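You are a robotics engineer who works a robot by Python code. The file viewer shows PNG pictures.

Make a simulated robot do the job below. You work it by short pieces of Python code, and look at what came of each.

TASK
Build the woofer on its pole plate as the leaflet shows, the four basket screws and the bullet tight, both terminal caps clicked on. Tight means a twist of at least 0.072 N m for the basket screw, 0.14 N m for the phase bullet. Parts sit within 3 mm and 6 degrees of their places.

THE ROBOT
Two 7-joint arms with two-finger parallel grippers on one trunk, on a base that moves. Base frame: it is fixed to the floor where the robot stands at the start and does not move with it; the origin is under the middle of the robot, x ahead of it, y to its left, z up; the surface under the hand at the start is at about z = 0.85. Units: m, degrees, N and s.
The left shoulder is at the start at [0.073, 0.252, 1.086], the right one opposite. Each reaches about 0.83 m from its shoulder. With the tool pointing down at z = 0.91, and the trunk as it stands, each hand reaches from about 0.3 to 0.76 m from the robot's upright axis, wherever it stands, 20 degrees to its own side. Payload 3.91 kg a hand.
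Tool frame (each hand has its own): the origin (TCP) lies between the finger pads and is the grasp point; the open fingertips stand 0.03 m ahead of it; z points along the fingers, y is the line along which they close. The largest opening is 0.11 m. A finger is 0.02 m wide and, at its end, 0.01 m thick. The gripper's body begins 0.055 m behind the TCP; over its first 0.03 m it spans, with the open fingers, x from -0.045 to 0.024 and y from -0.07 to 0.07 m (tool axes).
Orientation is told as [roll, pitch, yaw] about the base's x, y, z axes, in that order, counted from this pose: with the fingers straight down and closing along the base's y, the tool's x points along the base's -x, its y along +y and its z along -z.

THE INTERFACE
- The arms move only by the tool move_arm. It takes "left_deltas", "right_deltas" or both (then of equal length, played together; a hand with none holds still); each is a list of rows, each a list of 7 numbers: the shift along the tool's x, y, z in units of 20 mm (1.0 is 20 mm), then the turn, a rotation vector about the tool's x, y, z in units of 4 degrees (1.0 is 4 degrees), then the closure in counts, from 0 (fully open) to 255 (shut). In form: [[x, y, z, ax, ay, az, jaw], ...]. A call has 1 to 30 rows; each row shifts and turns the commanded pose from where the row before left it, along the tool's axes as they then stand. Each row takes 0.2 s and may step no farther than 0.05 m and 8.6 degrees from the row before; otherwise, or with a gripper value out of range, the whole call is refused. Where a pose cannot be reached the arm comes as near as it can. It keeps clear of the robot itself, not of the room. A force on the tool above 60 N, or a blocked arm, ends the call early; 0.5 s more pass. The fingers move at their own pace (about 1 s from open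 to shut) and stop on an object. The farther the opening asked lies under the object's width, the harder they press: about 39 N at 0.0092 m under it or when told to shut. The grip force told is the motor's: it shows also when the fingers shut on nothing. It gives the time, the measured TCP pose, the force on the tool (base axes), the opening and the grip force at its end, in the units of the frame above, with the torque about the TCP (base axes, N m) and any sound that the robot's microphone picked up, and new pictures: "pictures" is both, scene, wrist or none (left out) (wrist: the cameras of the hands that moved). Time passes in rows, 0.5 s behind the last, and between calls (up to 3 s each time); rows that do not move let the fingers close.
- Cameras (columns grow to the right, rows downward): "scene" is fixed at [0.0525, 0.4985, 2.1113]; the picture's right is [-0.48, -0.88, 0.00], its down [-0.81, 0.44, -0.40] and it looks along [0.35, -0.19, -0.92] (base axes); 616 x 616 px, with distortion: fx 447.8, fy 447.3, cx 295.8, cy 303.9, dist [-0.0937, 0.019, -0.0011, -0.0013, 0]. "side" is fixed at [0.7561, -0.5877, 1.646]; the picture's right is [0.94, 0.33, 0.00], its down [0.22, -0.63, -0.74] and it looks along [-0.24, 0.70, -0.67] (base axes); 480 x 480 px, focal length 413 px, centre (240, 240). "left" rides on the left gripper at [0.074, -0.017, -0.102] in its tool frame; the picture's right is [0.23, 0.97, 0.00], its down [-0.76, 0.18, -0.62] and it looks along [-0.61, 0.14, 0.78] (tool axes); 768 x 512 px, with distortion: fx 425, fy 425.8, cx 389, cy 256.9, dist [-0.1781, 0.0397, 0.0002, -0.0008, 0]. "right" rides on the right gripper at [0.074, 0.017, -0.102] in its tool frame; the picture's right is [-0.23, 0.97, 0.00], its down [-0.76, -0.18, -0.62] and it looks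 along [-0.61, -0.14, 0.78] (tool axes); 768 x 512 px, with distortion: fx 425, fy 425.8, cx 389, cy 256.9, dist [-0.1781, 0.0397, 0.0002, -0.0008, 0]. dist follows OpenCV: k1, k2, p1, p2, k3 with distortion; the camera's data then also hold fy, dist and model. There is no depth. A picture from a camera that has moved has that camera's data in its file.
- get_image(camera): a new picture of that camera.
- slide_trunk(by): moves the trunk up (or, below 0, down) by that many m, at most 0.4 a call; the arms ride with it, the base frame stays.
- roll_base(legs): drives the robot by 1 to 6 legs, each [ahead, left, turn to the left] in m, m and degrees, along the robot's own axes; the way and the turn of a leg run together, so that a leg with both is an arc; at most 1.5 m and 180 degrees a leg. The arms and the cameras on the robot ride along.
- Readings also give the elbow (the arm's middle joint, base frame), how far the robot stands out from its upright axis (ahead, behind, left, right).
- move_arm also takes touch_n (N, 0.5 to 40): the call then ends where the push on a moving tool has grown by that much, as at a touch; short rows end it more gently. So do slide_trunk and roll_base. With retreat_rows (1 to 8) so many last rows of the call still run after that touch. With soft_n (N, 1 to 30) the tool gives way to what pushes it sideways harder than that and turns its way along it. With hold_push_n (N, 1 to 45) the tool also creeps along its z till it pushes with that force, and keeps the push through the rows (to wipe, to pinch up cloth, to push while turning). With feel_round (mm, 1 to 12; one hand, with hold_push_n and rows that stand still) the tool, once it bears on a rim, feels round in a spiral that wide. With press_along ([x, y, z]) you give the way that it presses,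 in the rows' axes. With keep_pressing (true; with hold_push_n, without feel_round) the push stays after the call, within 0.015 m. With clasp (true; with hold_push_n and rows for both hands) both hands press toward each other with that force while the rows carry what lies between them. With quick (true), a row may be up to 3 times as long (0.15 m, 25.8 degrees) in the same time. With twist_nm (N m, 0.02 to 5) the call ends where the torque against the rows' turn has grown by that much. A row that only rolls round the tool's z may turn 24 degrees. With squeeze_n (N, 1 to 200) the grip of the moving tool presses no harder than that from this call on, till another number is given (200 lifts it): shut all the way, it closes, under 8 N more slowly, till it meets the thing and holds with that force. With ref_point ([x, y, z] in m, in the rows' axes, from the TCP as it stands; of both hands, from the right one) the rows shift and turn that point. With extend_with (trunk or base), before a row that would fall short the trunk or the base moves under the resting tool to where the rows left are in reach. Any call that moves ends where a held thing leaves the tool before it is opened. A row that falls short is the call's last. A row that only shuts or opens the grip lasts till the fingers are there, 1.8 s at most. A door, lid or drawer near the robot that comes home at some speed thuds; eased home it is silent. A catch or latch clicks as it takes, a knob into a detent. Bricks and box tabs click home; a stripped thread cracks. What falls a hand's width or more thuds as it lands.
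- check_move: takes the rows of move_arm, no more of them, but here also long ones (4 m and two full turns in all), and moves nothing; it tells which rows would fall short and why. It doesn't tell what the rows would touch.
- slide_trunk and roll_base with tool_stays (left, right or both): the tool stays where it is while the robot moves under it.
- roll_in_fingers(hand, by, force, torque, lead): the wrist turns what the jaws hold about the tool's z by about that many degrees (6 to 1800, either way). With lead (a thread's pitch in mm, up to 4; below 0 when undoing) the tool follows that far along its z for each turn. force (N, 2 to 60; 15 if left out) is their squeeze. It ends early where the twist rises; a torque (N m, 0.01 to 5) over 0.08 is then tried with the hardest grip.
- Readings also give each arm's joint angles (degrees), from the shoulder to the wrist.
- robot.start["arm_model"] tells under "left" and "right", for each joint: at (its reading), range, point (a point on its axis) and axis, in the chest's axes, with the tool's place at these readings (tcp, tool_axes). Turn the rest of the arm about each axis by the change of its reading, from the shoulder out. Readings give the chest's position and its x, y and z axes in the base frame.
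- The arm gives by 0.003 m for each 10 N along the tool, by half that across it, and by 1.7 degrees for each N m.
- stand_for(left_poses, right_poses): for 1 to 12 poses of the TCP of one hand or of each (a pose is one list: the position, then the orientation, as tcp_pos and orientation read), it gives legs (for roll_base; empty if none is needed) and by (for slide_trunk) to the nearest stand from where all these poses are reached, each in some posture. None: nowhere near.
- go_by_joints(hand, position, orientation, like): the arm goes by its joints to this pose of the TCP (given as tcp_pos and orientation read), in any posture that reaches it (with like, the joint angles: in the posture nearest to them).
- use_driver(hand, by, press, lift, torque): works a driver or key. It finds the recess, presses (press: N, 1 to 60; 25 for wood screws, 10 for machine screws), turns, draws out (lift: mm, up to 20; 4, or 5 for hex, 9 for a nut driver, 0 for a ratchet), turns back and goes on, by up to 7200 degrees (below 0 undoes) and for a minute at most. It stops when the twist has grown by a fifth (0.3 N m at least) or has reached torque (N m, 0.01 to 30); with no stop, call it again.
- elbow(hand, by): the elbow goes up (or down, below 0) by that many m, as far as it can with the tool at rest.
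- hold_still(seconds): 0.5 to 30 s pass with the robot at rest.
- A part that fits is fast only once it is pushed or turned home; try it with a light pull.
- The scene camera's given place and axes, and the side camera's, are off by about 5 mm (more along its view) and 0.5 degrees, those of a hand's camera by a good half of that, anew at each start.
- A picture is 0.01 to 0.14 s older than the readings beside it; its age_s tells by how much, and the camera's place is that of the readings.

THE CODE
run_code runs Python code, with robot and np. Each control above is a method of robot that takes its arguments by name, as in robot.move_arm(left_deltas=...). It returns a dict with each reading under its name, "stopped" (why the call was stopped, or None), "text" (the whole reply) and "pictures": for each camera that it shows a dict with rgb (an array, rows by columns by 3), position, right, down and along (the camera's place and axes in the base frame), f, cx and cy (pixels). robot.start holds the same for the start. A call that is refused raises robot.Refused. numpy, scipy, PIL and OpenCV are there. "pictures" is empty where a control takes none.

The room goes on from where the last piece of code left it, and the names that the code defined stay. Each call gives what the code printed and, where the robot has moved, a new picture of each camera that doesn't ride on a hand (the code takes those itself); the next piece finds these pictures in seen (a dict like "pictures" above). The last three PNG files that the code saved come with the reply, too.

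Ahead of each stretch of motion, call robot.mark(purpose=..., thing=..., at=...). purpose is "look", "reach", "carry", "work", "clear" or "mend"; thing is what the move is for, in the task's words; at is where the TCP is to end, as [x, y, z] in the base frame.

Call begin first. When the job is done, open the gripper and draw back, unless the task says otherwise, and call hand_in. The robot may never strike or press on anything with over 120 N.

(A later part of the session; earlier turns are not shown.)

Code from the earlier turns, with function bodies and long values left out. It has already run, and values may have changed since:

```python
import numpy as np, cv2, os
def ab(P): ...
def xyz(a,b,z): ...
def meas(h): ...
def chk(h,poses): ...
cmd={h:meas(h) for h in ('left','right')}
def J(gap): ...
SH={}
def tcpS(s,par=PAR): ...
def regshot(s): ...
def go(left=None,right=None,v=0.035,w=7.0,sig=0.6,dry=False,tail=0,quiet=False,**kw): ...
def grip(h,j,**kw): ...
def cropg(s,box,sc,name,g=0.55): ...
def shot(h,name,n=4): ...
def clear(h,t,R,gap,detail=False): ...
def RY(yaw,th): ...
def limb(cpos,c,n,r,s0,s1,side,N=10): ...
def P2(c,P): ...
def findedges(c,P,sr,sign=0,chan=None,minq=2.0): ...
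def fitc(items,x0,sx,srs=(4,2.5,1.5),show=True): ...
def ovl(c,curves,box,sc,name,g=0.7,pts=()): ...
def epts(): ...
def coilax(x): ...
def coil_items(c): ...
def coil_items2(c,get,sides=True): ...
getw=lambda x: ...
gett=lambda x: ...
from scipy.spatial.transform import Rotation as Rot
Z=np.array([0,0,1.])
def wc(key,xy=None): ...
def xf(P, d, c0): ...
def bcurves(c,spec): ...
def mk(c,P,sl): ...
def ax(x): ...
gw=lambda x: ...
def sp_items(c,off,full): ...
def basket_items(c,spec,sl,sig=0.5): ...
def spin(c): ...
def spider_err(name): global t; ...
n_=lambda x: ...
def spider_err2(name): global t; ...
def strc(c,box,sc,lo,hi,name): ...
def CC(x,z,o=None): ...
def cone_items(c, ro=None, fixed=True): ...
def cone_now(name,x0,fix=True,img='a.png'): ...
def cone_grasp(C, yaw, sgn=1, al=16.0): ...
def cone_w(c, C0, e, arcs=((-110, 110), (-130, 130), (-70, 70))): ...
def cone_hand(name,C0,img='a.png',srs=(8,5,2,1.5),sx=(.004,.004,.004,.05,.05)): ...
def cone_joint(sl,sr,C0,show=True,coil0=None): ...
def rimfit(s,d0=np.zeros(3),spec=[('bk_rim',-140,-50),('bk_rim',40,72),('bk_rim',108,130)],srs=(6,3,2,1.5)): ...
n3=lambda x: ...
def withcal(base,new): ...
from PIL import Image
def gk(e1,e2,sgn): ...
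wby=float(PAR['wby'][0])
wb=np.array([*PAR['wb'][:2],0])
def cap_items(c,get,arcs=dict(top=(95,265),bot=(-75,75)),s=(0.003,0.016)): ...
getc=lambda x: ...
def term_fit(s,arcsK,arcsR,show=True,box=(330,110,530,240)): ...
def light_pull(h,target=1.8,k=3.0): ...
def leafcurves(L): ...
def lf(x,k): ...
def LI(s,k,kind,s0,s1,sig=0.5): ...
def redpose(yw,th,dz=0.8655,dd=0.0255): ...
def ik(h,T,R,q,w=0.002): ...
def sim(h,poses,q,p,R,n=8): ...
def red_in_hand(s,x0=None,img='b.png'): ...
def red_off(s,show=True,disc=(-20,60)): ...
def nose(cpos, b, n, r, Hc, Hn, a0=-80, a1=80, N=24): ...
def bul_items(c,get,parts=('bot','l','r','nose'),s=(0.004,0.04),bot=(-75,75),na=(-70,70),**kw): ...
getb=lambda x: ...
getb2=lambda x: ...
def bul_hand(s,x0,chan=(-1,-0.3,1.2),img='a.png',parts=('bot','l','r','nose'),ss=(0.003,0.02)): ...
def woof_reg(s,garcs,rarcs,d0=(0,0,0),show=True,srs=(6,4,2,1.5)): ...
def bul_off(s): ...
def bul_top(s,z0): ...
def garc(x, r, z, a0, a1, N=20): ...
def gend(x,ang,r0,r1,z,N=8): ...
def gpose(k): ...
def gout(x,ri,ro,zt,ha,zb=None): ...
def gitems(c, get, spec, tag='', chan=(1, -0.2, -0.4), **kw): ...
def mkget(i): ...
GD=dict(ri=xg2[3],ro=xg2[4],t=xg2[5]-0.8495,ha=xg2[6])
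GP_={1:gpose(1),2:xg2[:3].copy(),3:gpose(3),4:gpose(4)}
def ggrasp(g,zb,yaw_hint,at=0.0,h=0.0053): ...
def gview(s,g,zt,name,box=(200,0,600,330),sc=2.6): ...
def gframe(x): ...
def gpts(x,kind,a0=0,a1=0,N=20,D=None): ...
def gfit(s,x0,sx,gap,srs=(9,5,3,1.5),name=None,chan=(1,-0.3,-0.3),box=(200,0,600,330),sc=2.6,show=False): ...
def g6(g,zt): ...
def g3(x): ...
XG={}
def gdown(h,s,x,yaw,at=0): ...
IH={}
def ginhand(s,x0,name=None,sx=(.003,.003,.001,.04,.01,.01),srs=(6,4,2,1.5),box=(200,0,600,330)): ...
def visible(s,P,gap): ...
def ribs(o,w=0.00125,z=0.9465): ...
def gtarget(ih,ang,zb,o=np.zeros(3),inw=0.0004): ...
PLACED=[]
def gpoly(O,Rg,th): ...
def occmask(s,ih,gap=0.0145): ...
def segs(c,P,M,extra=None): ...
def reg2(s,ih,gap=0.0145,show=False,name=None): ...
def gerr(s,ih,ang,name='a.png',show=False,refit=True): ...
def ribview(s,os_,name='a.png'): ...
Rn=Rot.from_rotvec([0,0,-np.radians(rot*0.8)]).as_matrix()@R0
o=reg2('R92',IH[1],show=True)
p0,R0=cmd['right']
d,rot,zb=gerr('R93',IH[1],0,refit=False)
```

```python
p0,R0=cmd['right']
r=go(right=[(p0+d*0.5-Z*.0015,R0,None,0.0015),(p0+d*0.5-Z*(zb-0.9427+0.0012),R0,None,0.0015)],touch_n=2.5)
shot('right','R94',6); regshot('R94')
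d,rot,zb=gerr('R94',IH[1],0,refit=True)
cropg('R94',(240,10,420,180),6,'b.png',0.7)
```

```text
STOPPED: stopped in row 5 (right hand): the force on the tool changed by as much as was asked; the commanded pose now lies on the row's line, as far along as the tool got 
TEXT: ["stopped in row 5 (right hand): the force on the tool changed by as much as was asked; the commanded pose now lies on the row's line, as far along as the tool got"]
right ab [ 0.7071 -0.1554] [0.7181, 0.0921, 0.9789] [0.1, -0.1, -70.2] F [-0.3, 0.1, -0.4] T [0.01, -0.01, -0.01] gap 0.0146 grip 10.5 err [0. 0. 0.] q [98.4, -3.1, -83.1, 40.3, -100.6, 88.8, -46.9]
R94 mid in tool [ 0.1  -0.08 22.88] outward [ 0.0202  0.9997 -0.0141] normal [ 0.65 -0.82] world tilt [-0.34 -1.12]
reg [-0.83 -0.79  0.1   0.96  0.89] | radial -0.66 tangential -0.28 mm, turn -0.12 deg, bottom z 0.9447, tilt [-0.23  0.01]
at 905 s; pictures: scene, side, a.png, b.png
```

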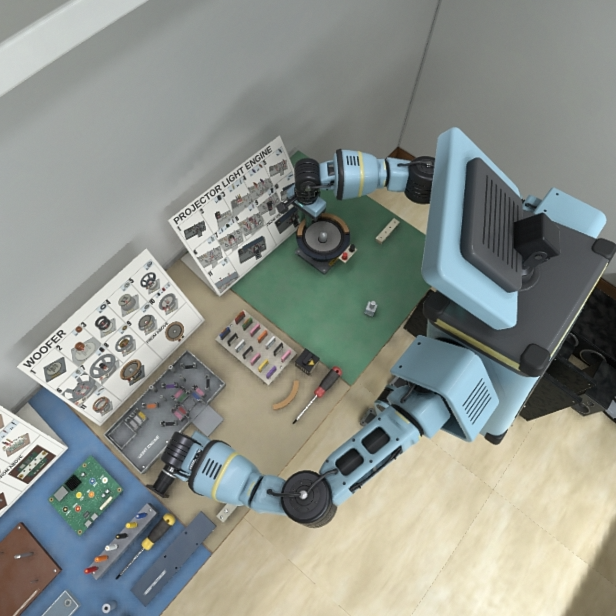

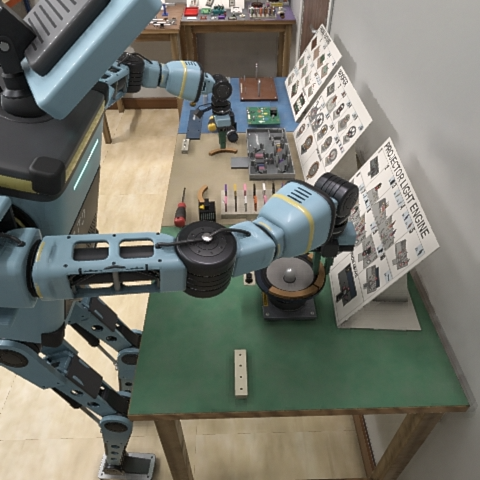

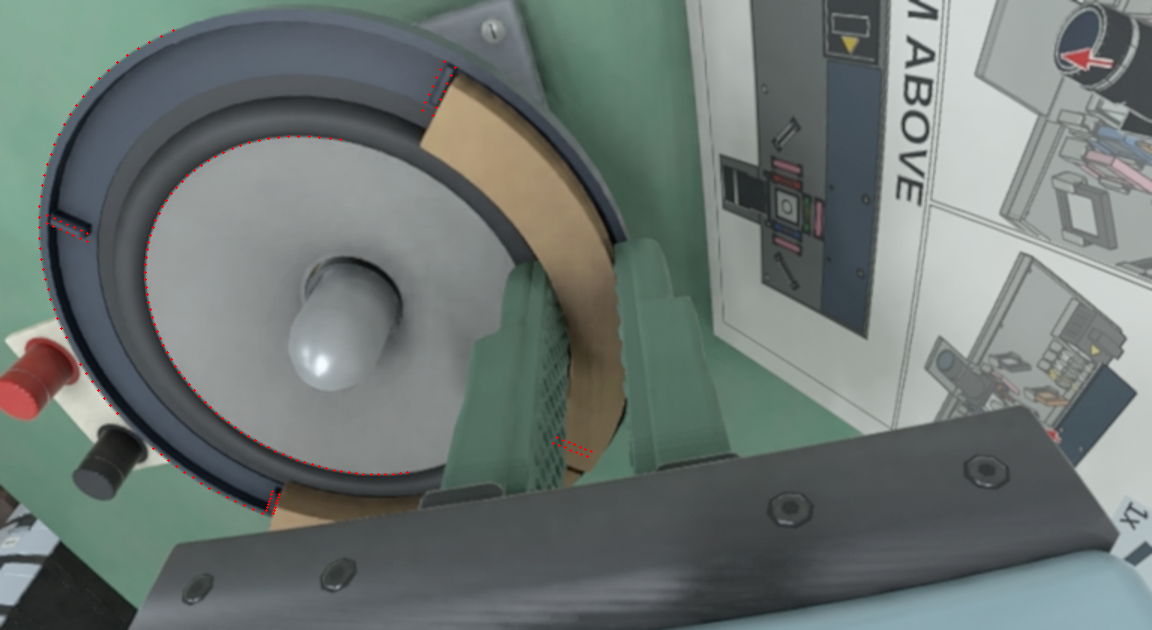

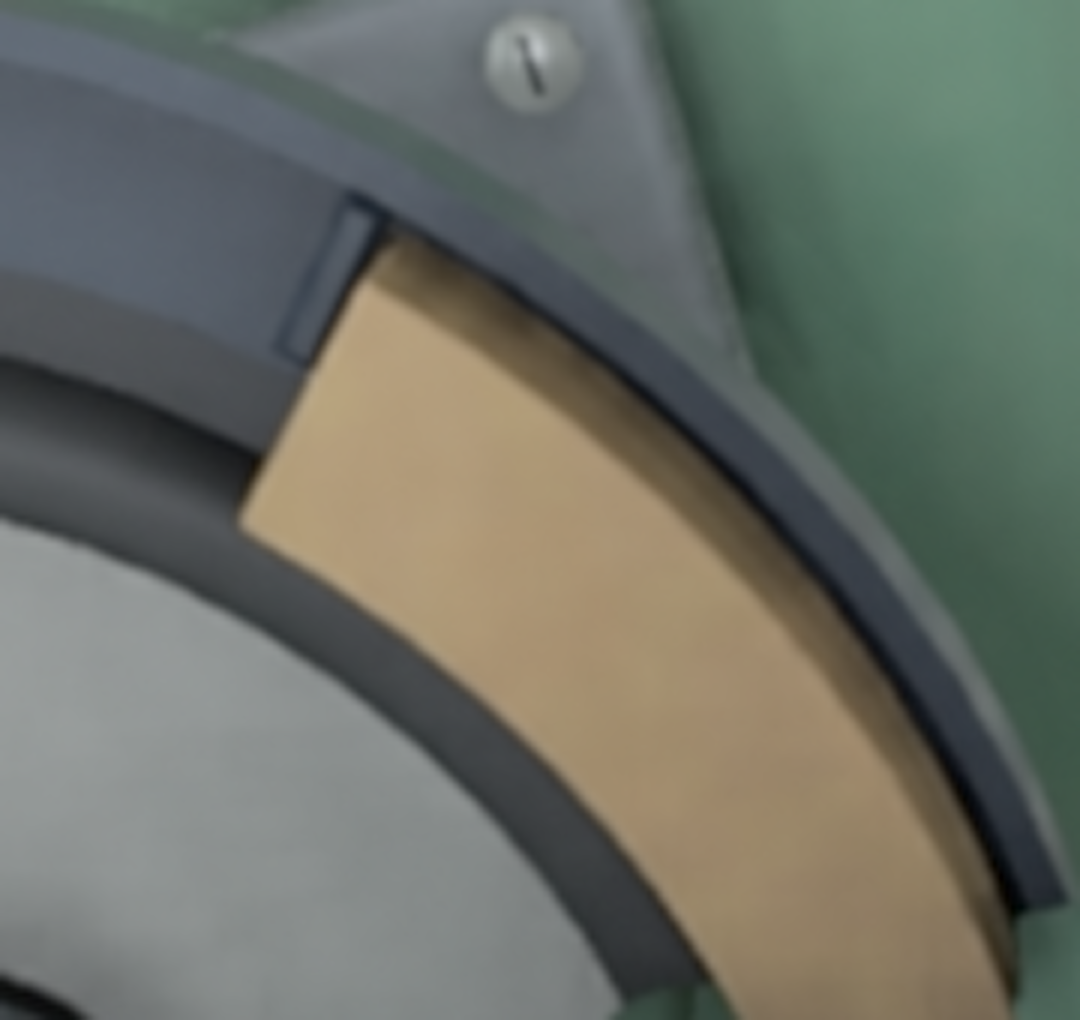

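```python
p0,R0=cmd['right']
r=go(right=[(p0-Z*0.0016,R0,None,0.001)],tail=2)
shot('right','R95',6); regshot('R95')
d,rot,zb=gerr('R95',IH[1],0,refit=True)
cropg('R95',(240,10,420,180),6,'b.png',0.7)
```

```text
right ab [ 0.7071 -0.1554] [0.7181, 0.0921, 0.9789] [0.2, -0.1, -70.2] F [-0.2, -0.9, 2.5] T [0.03, -0.06, 0.03] gap 0.0146 grip 10.1 err [0.  0.  1.6] q [98.4, -3.1, -83.1, 40.3, -100.7, 88.7, -46.9]
R95 mid in tool [ 0.11 -0.08 22.87] outward [ 0.0197  0.9997 -0.0136] normal [ 0.59 -0.79] world tilt [-0.28 -1.15]
reg [-0.95 -0.84 -0.09  0.95  0.84] | radial -0.48 tangential -0.27 mm, turn -0.12 deg, bottom z 0.9449, tilt [-0.3  -0.01]
at 906 s; pictures: scene, side, a.png, b.png
```

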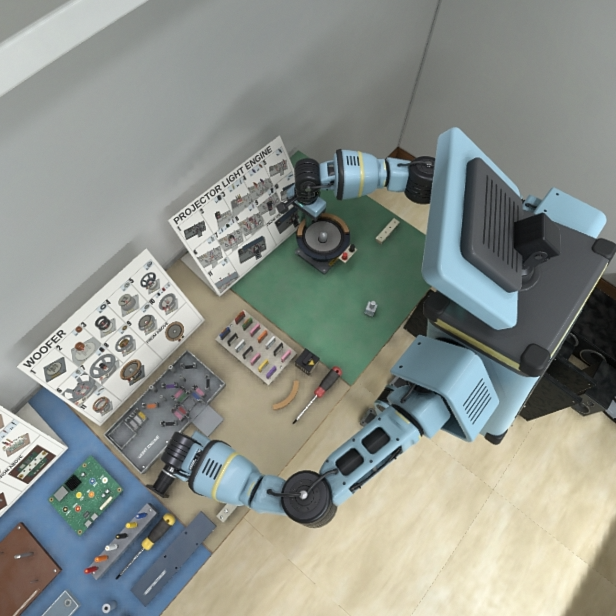

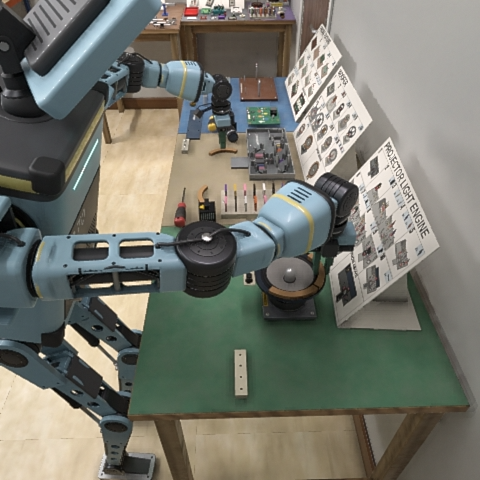

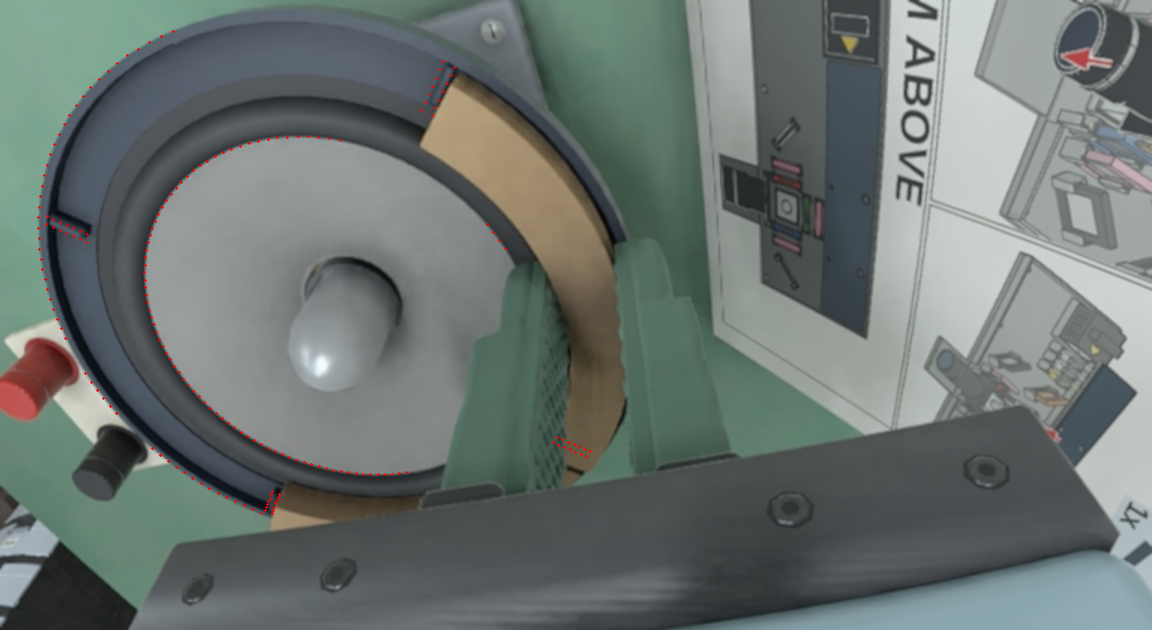

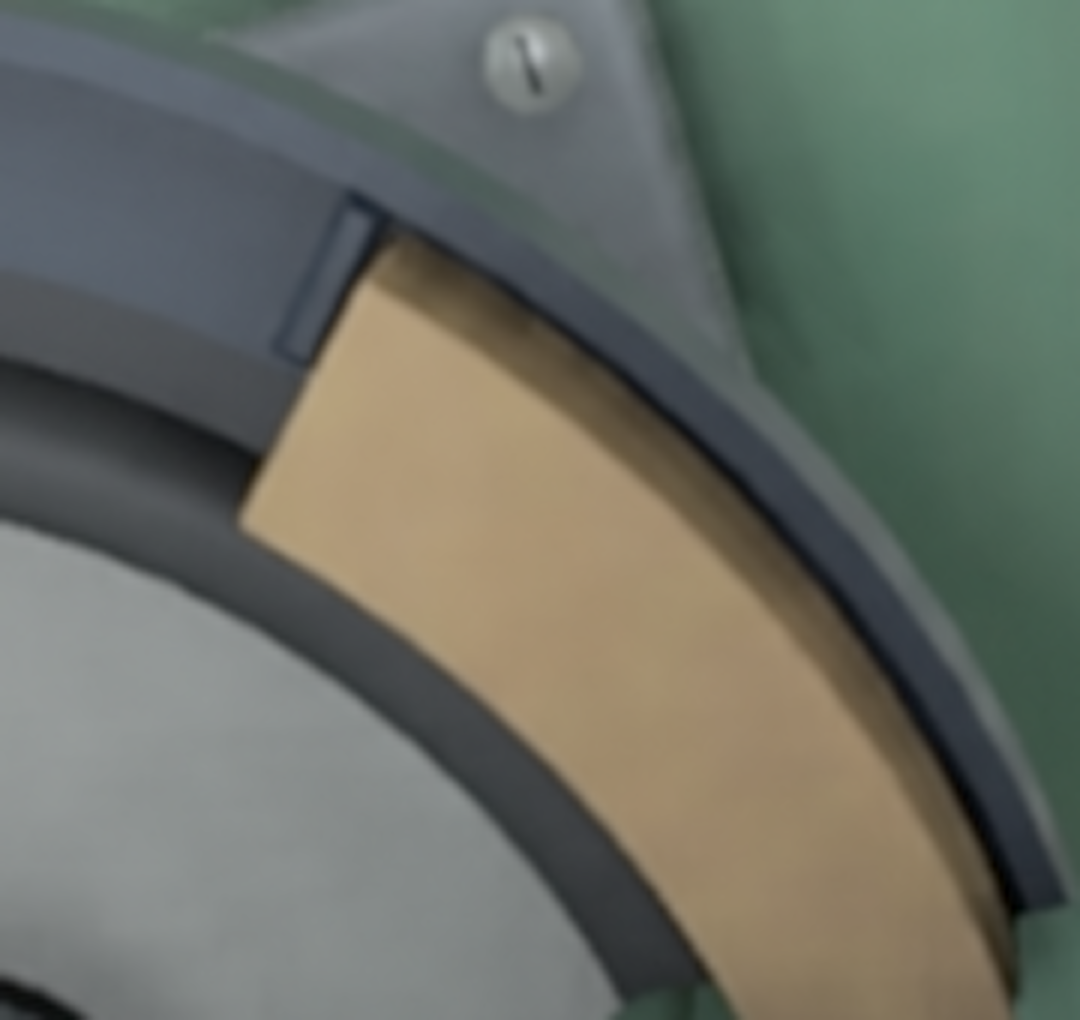

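```python
print(IH[1][0]*1000,np.degrees(IH[1][1][:2,2]),IH[2][0]*1000)
p0,R0=cmd['right']
robot.mark(purpose='clear',thing='gasket segment (far slot)',at=list(map(float,p0+Z*0.0014)))
r=go(right=[(p0+Z*0.0014,R0,None,0.002)],sig=0.3)
grip('right',J(0.021))
shot('right','R96',6); regshot('R96')
s='R96'; o=reg2(s,IH[1],gap=0.021)
t,R=tcpS(s); m,Rt=IH[1]; Rg=R@Rt
x0=np.r_[t+R@m-Z*0.002,np.arctan2(Rg[1,0],Rg[0,0]),0,0]
x,sd=gfit(s,x0,(.002,.002,.002,.02,.02,.02),0.021,name='a.png',srs=(6,4,2,1.5),box=(180,0,620,350))
a=wby; e=np.array([np.cos(a),np.sin(a),0]); n=np.cross(Z,e); P=x[:3]-o[:3]-wb
print(o*1000,'radial',(P@e-0.0723)*1000,'tan',P@n*1000,'bottom',P[2]-GD['t'],'turn',np.degrees(x[3]-a),'tilt',np.degrees(x[4:]),sd)
cropg('R96',(240,10,420,180),6,'b.png',0.7)
```

```text
[ 0.16877296  0.06143539 22.7548529 ] [ 0.03651619 -0.09698825] [-0.40068704 -0.07376673 24.28816021]
right ab [ 0.7071 -0.1554] [0.7181, 0.0921, 0.9789] [0.1, -0.1, -70.2] F [0.0, 0.3, 0.9] T [0.01, -0.01, 0.06] gap 0.0146 grip 10.2 err [0.  0.  0.2] q [98.4, -3.1, -83.1, 40.3, -100.6, 88.8, -46.9]
right ab [ 0.7071 -0.1554] [0.7181, 0.0921, 0.979] [0.1, -0.1, -70.2] F [-0.1, -0.4, -0.6] T [0.01, 0.01, 0.02] gap 0.0213 grip 0.0 err [0.  0.  0.3] q [98.4, -3.1, -83.1, 40.3, -100.6, 88.8, -46.9]
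[-0.8447528  -0.74085763  0.12492622  0.96378774  0.89108386] radial -0.6466530911918983 tan -0.3528620815888037 bottom 0.9427598032728699 turn -0.02892587817428607 tilt [-0.60946903 -0.78552121] [2.68473811e-05 7.43585475e-05 3.06472317e-04 1.64203618e-03
 5.25040645e-03 6.29930129e-03]
at 907 s; pictures: scene, side, a.png, b.png
```

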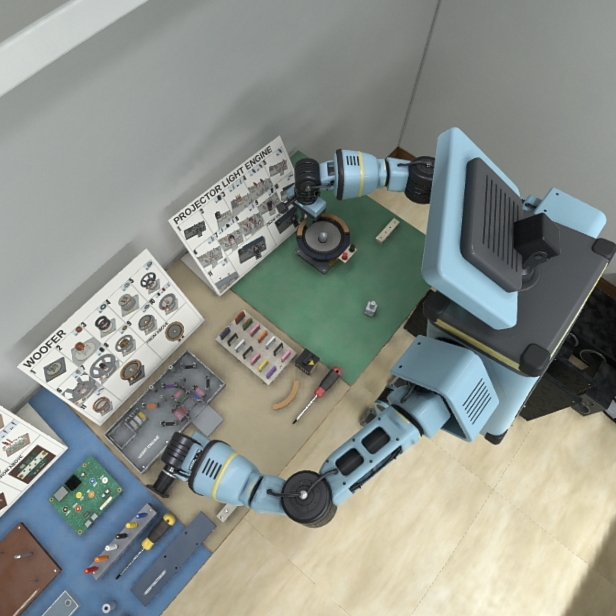

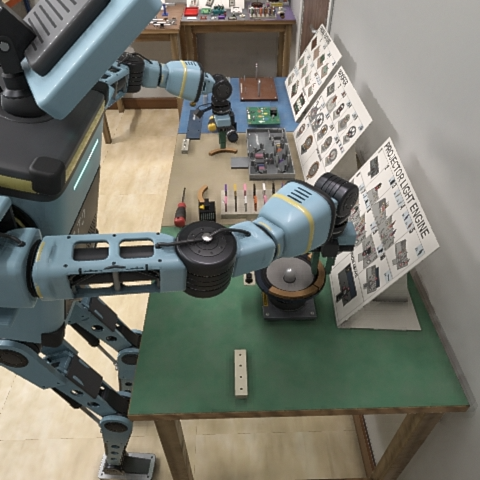

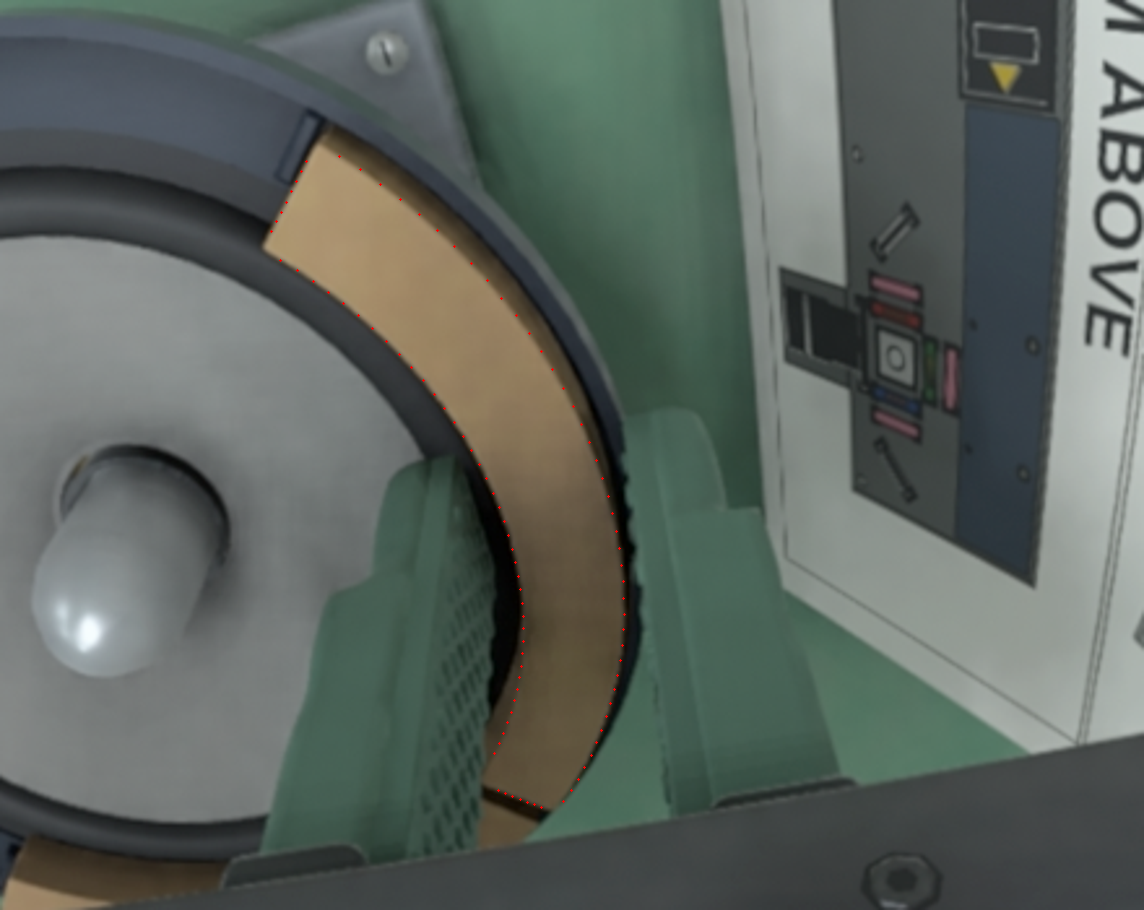

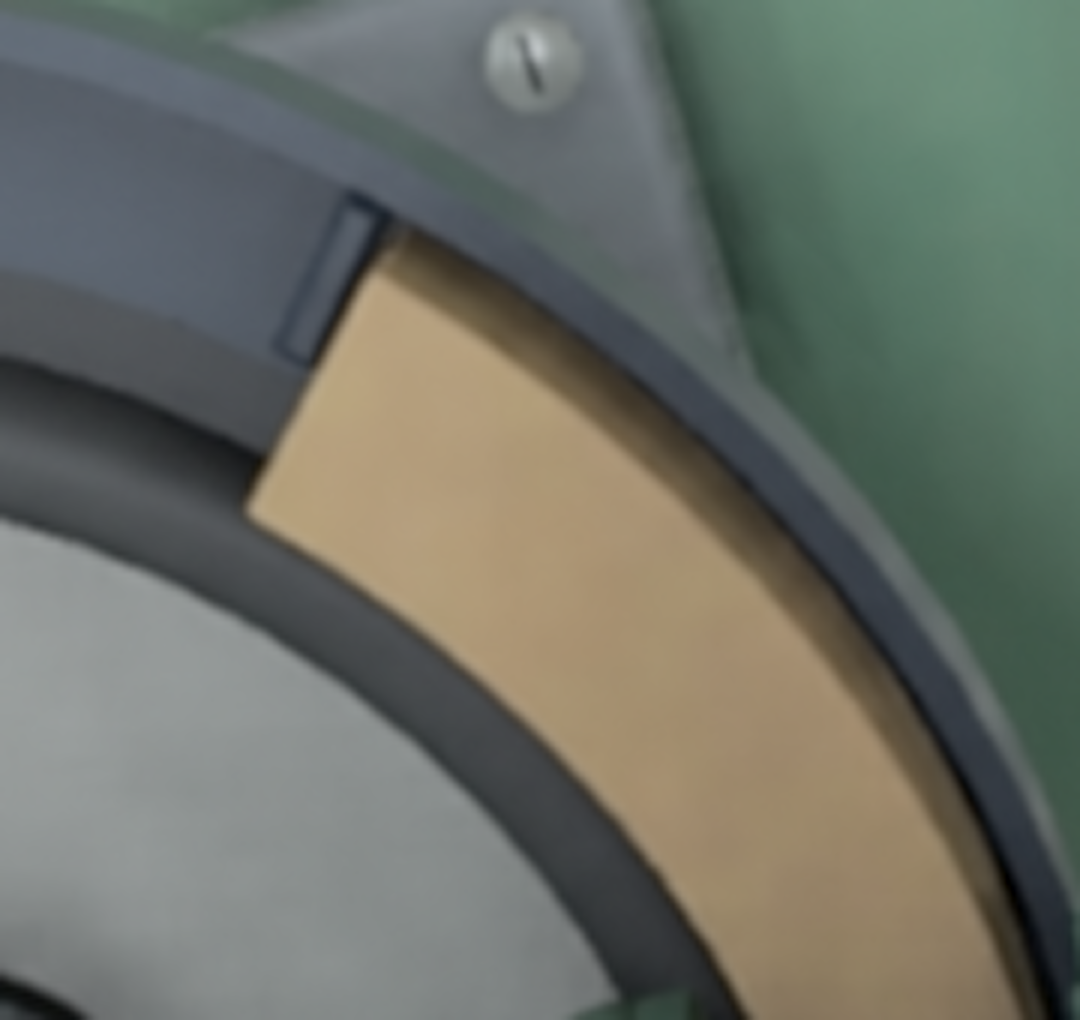

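```python
PLACED.append(0)
shot('left','L74',6); regshot('L74')
XG[4],sd=gfit('L74',g6(GP_[4],0.8606),[.005,.005,.001,.05,1e-6,1e-6],0.025,name='a.png',chan=(0,-.3,-1),show=True)
print(XG[4],sd,g6(GP_[4],0.8606))
x2,sd=gfit('L74',g6(GP_[4],0.8606),[.005,.005,.001,.05,1e-6,1e-6],0.025,name='b.png',chan=(1,0,-1),show=True)
print(x2,sd)
Image.fromarray(SH['L74']['rgb'].astype(np.uint8)).save('c.png') if 'rgb' in SH['L74'] else print(SH['L74'].keys())
```

```text
i-41 31 mean 0.13 sd 0.31
   o-41 34 mean -0.08 sd 0.59
   e1 8 mean -0.00 sd 0.10
[ 2.49255171e-01  6.77038787e-01  8.59831548e-01  2.08736232e+00
  5.37501407e-10 -7.41077736e-10] [3.95700346e-05 5.39363623e-05 2.76858271e-04 1.30955051e-03
 1.00000021e-06 1.00000040e-06] [0.25009271 0.67858207 0.8606     2.08181254 0.         0.        ]
   i-41 29 mean 0.16 sd 0.31
   o-41 40 mean -0.05 sd 0.25
   e1 8 mean 0.01 sd 0.58
[ 2.48950674e-01  6.76520629e-01  8.60450137e-01  2.08608545e+00
  3.11990681e-10 -8.40341152e-10] [6.91015167e-05 6.69883129e-05 2.64452790e-04 1.75821766e-03
 1.00000006e-06 1.00000051e-06]
at 907 s; pictures: a.png, b.png, c.png
```

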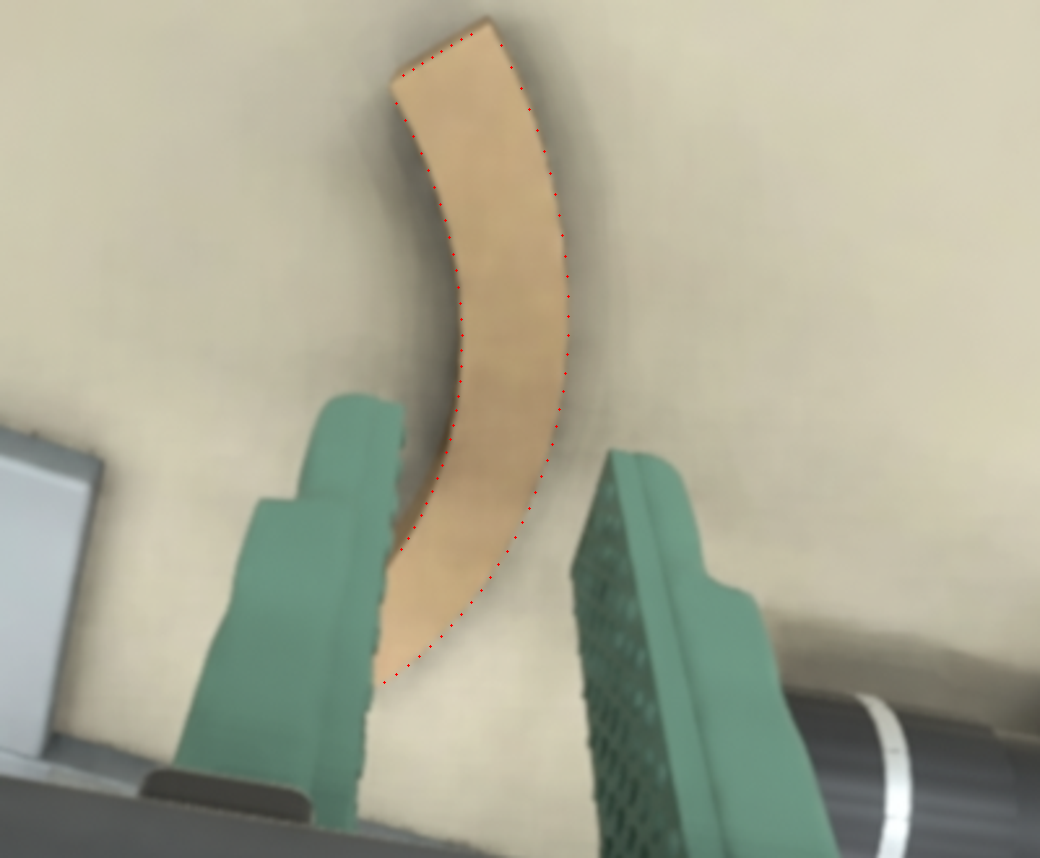

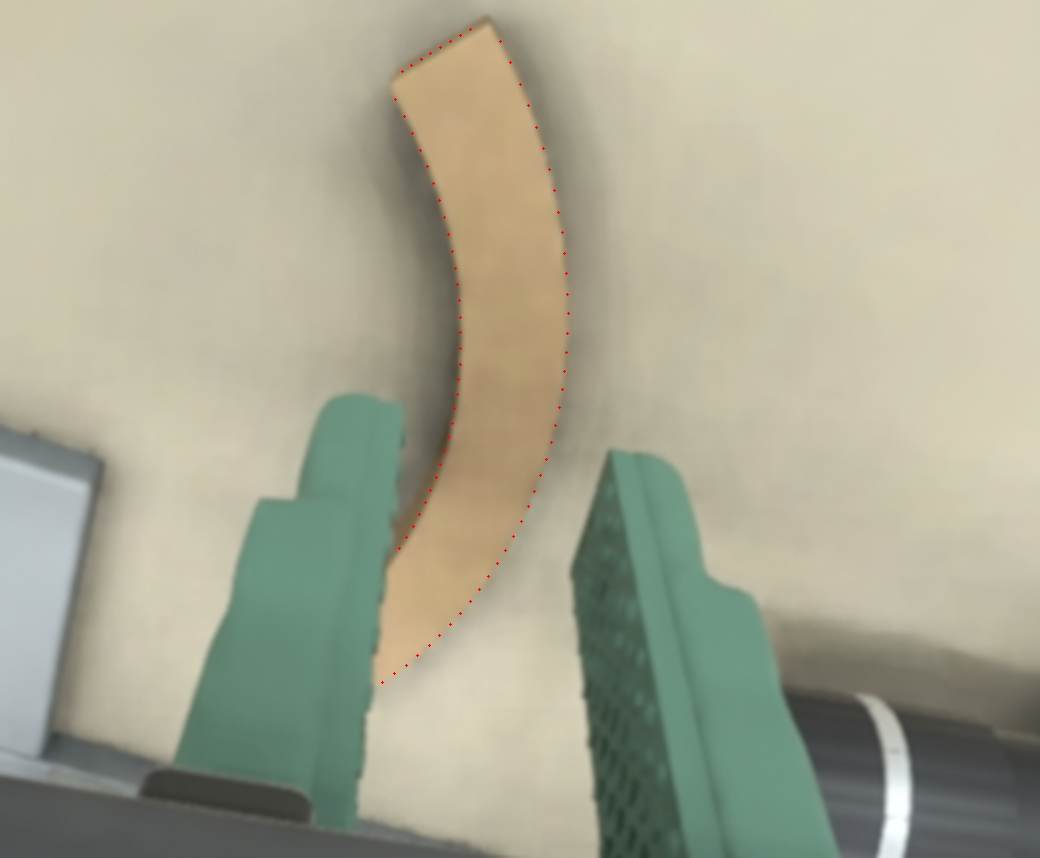

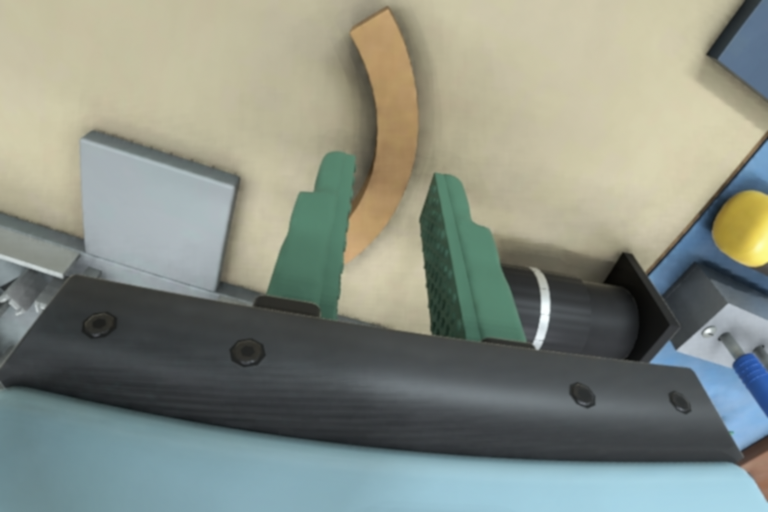

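```python
XG[4]=np.r_[(XG[4][:4]+x2[:4])/2,0,0]
xg=XG[4].copy(); xg[2]=0.8605+0.0008
W=gdown('left','L74',xg,0)
print([np.round(w[0],4) for w in W])
p0,R0=cmd['right']
robot.mark(purpose='reach',thing='gasket segment (third)',at=list(map(float,W[-1][0])))
r=go(left=W,right=[(p0+Z*0.018,R0,None,0.005)],touch_n=4)
shot('left','L75',6); regshot('L75')
x,sd=gfit('L75',XG[4],[.003,.003,.001,.03,1e-6,1e-6],0.025,name='a.png',chan=(1,0,-1))
t,R=tcpS('L75'); print(R.T@(x[:3]-t)*1000, x)
```

```text
[array([0.2499, 0.6796, 0.8964]), array([0.2499, 0.6796, 0.8861])]
left ab [0.4631 0.5522] [0.2498, 0.676, 0.8854] [-0.1, -0.1, 29.5] F [0.1, 0.3, 0.6] T [0.01, 0.0, 0.0] gap 0.0254 grip 0.1 err [-0.1 -3.6 -0.7] q [61.9, 82.0, -65.4, 66.8, 92.5, -69.9, -7.1]
right ab [ 0.7084 -0.1553] [0.7193, 0.0926, 0.9965] [0.1, -0.1, -70.2] F [0.1, -1.1, 0.2] T [-0.02, 0.02, -0.01] gap 0.0213 grip 0.0 err [ 1.2  0.5 -0.2] q [100.0, -2.7, -82.6, 41.2, -99.9, 90.4, -46.5]
[-0.04597136  0.9607551  25.12773917] [ 2.49120891e-01  6.76461652e-01  8.60865691e-01  2.08379458e+00
  1.93684989e-10 -9.07104959e-10]
at 909 s; pictures: scene, side, a.png
```

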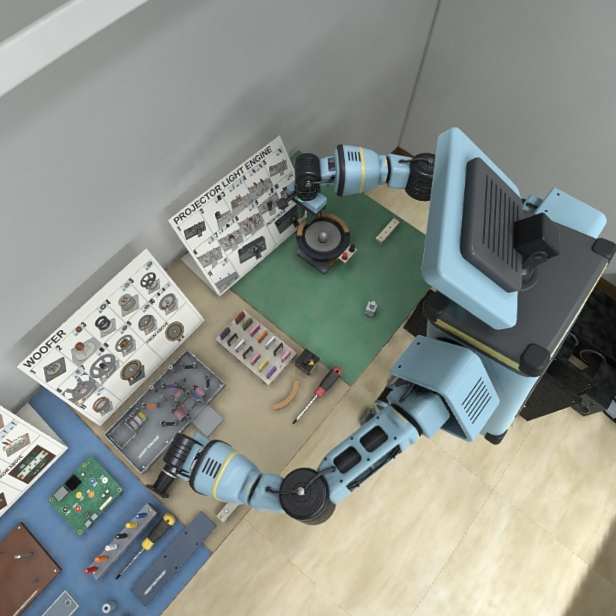

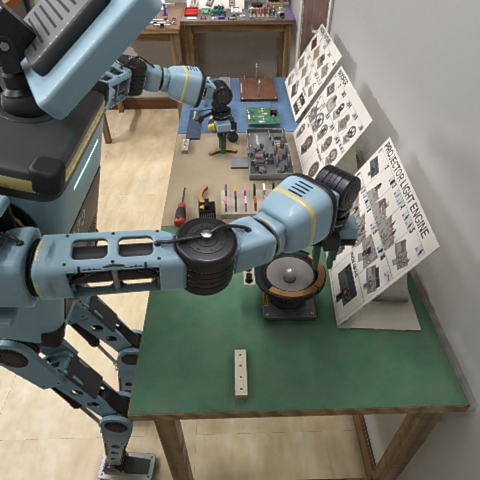

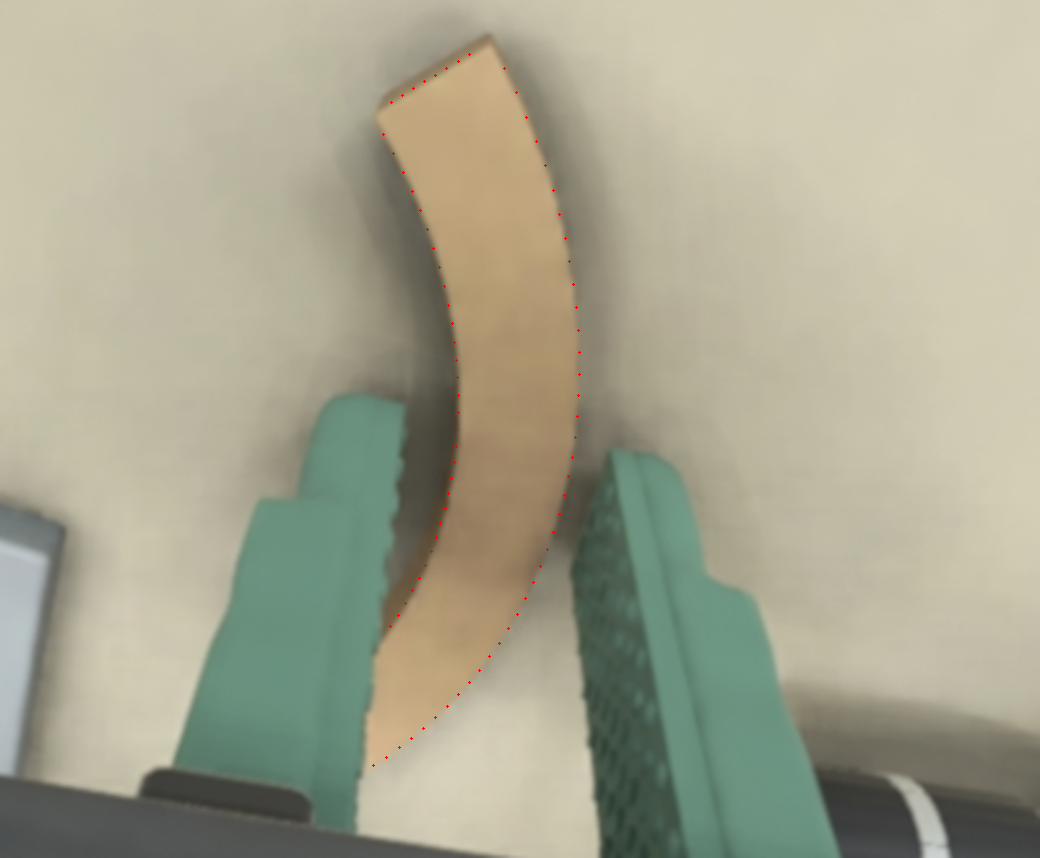

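```python
grip('left',255,squeeze_n=12)
shot('left','L76',6); regshot('L76')
IH[4]=ginhand('L76',x,'a.png',sx=(.003,.003,.001,.04,1e-6,1e-6))
T4,R4=gtarget(IH[4],90,0.951)
print(T4,ab(T4),np.round(R4,3))
print(clear('left',T4,R4,0.0145,True))
pl,Rl=meas('left')
print(chk('left',[(pl+Z*0.06,Rl),(xyz(0.52,0.3,1.01),R4),(T4+Z*0.025,R4),(T4,R4),(T4-Z*0.008,R4)]))
pr,Rr=meas('right')
print(chk('right',[(pr+Z*0.03,Rr),(xyz(0.46,-0.40,1.05),RY(-45,0))]))
```

```text
left ab [0.4631 0.5522] [0.2498, 0.676, 0.8854] [-0.1, -0.1, 29.5] F [-0.8, -0.8, -0.3] T [-0.04, 0.0, -0.01] gap 0.0145 grip 10.4 err [-0.1 -3.6 -0.7] q [61.8, 82.0, -65.3, 66.8, 92.5, -69.9, -7.1]
L76 mid in tool [-0.38  0.21 25.5 ] outward [-2.e-03  1.e+00 -7.e-04] normal [-0.   -0.04] world tilt [ 0. -0.]
[0.62646831 0.13476544 0.98761112] [ 0.6352 -0.0843] [[-0.932 -0.361  0.   ]
 [-0.361  0.932 -0.001]
 [-0.    -0.001 -1.   ]]
{'fing': 128, 'rail': 170, 'box': 155, 'flange': 181, 'motor': 199, 'cam': 226}
every row is in reach
every row is in reach
at 910 s; pictures: scene, side, a.png
```

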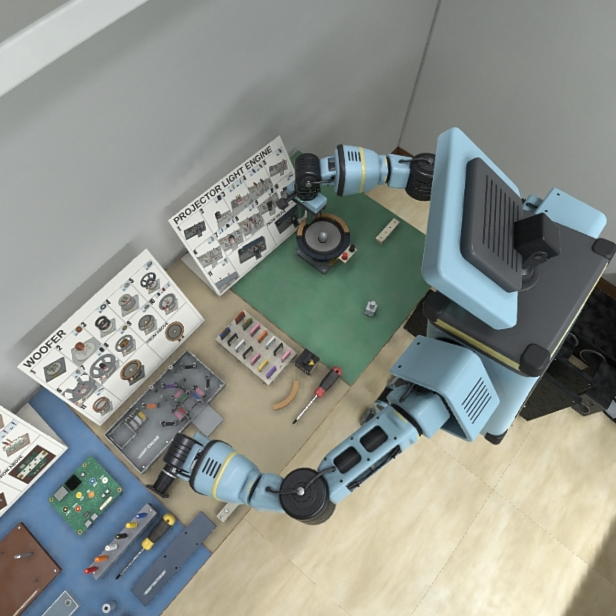

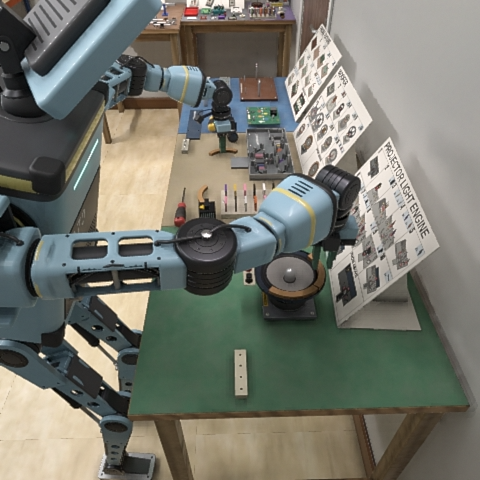

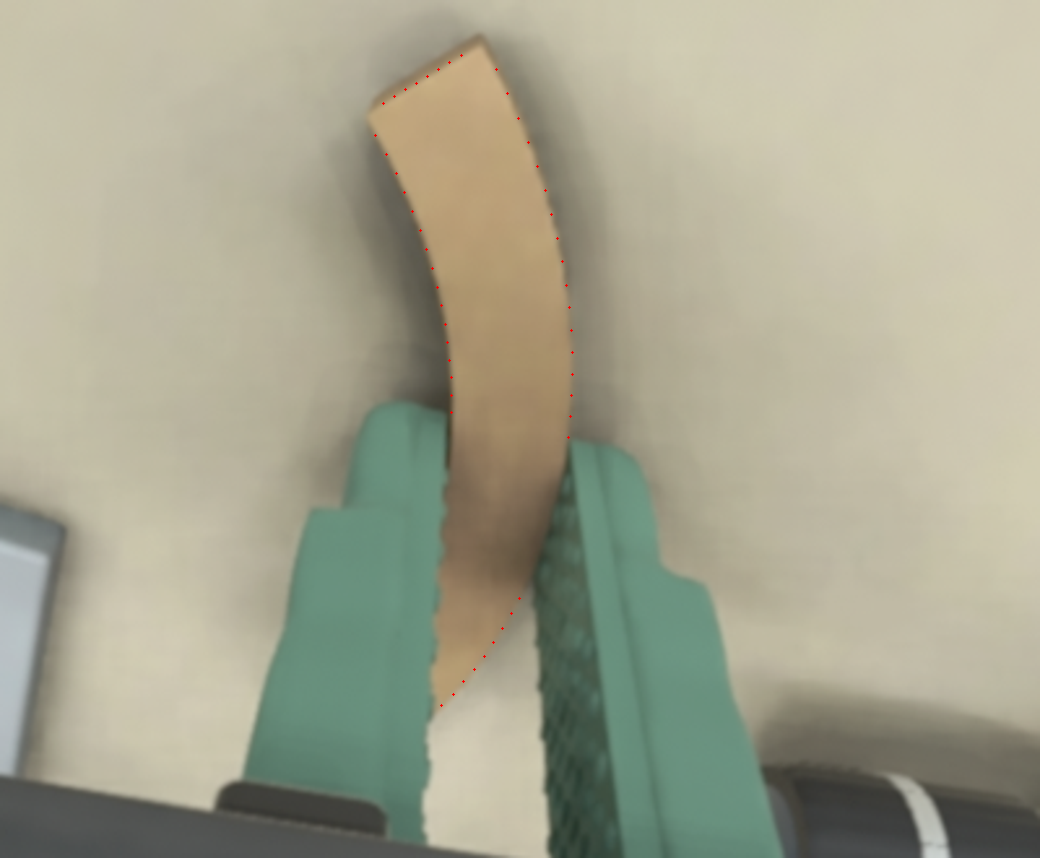

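```python
robot.mark(purpose='carry',thing='gasket segment (left slot)',at=list(map(float,T4-Z*0.008)))
pl,Rl=cmd['left']; pr,Rr=cmd['right']
WL=[(pl+Z*0.012,Rl,None,0.008),(pl+Z*0.065,Rl,None,0.022),(xyz(0.50,0.36,1.005),R4,None,0.035),(xyz(0.625,-0.055,1.025),R4,None,0.035),(T4+Z*0.016,R4,None,0.018),(T4+Z*0.001,R4,None,0.006)]
WR=[(pr+Z*0.03,Rr,None,0.02),(xyz(0.46,-0.40,1.06),RY(-50,0),J(0.06),0.035)]
if go(left=WL,right=WR,dry=True):
    r=go(left=WL,right=WR)
    shot('left','L77',6); regshot('L77')
    d,rot,zb=gerr('L77',IH[4],90,refit=True,show=True)
```

```text
30 rows: every row is in reach
left ab [ 0.6363 -0.0846] [0.6276, 0.1349, 0.9861] [-0.2, -0.2, 21.5] F [-0.7, -0.2, -0.4] T [0.0, -0.01, -0.03] gap 0.0144 grip 10.4 err [ 1.1  0.1 -2.5] q [90.7, 13.3, -73.4, 76.1, 71.9, -98.3, 60.9]
right ab [ 0.4604 -0.398 ] [0.5676, -0.2195, 1.0604] [-0.2, 0.4, -30.7] F [0.0, -1.0, -0.2] T [-0.02, 0.0, 0.01] gap 0.0604 grip 0.1 err [-0.3  2.   0.4] q [97.5, 61.3, -74.2, 129.5, -87.6, 98.9, -61.7]
L77 mid in tool [-0.17 -0.12 24.74] outward [-0.0089  1.     -0.004 ] normal [-1.96 -0.25] world tilt [-0.61  1.68]
   cone 24 mean -0.05 sd 0.05
   cone 20 mean 0.04 sd 0.09
   cone 44 mean 0.02 sd 0.11
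   rim 7 mean -0.02 sd 0.15
reg [-0.85  1.16  0.09 -0.1   0.37] | radial -1.87 tangential -1.94 mm, turn 0.25 deg, bottom z 0.9506, tilt [-0.21  0.09]
at 917 s; pictures: scene, side, b.png, a.png
```

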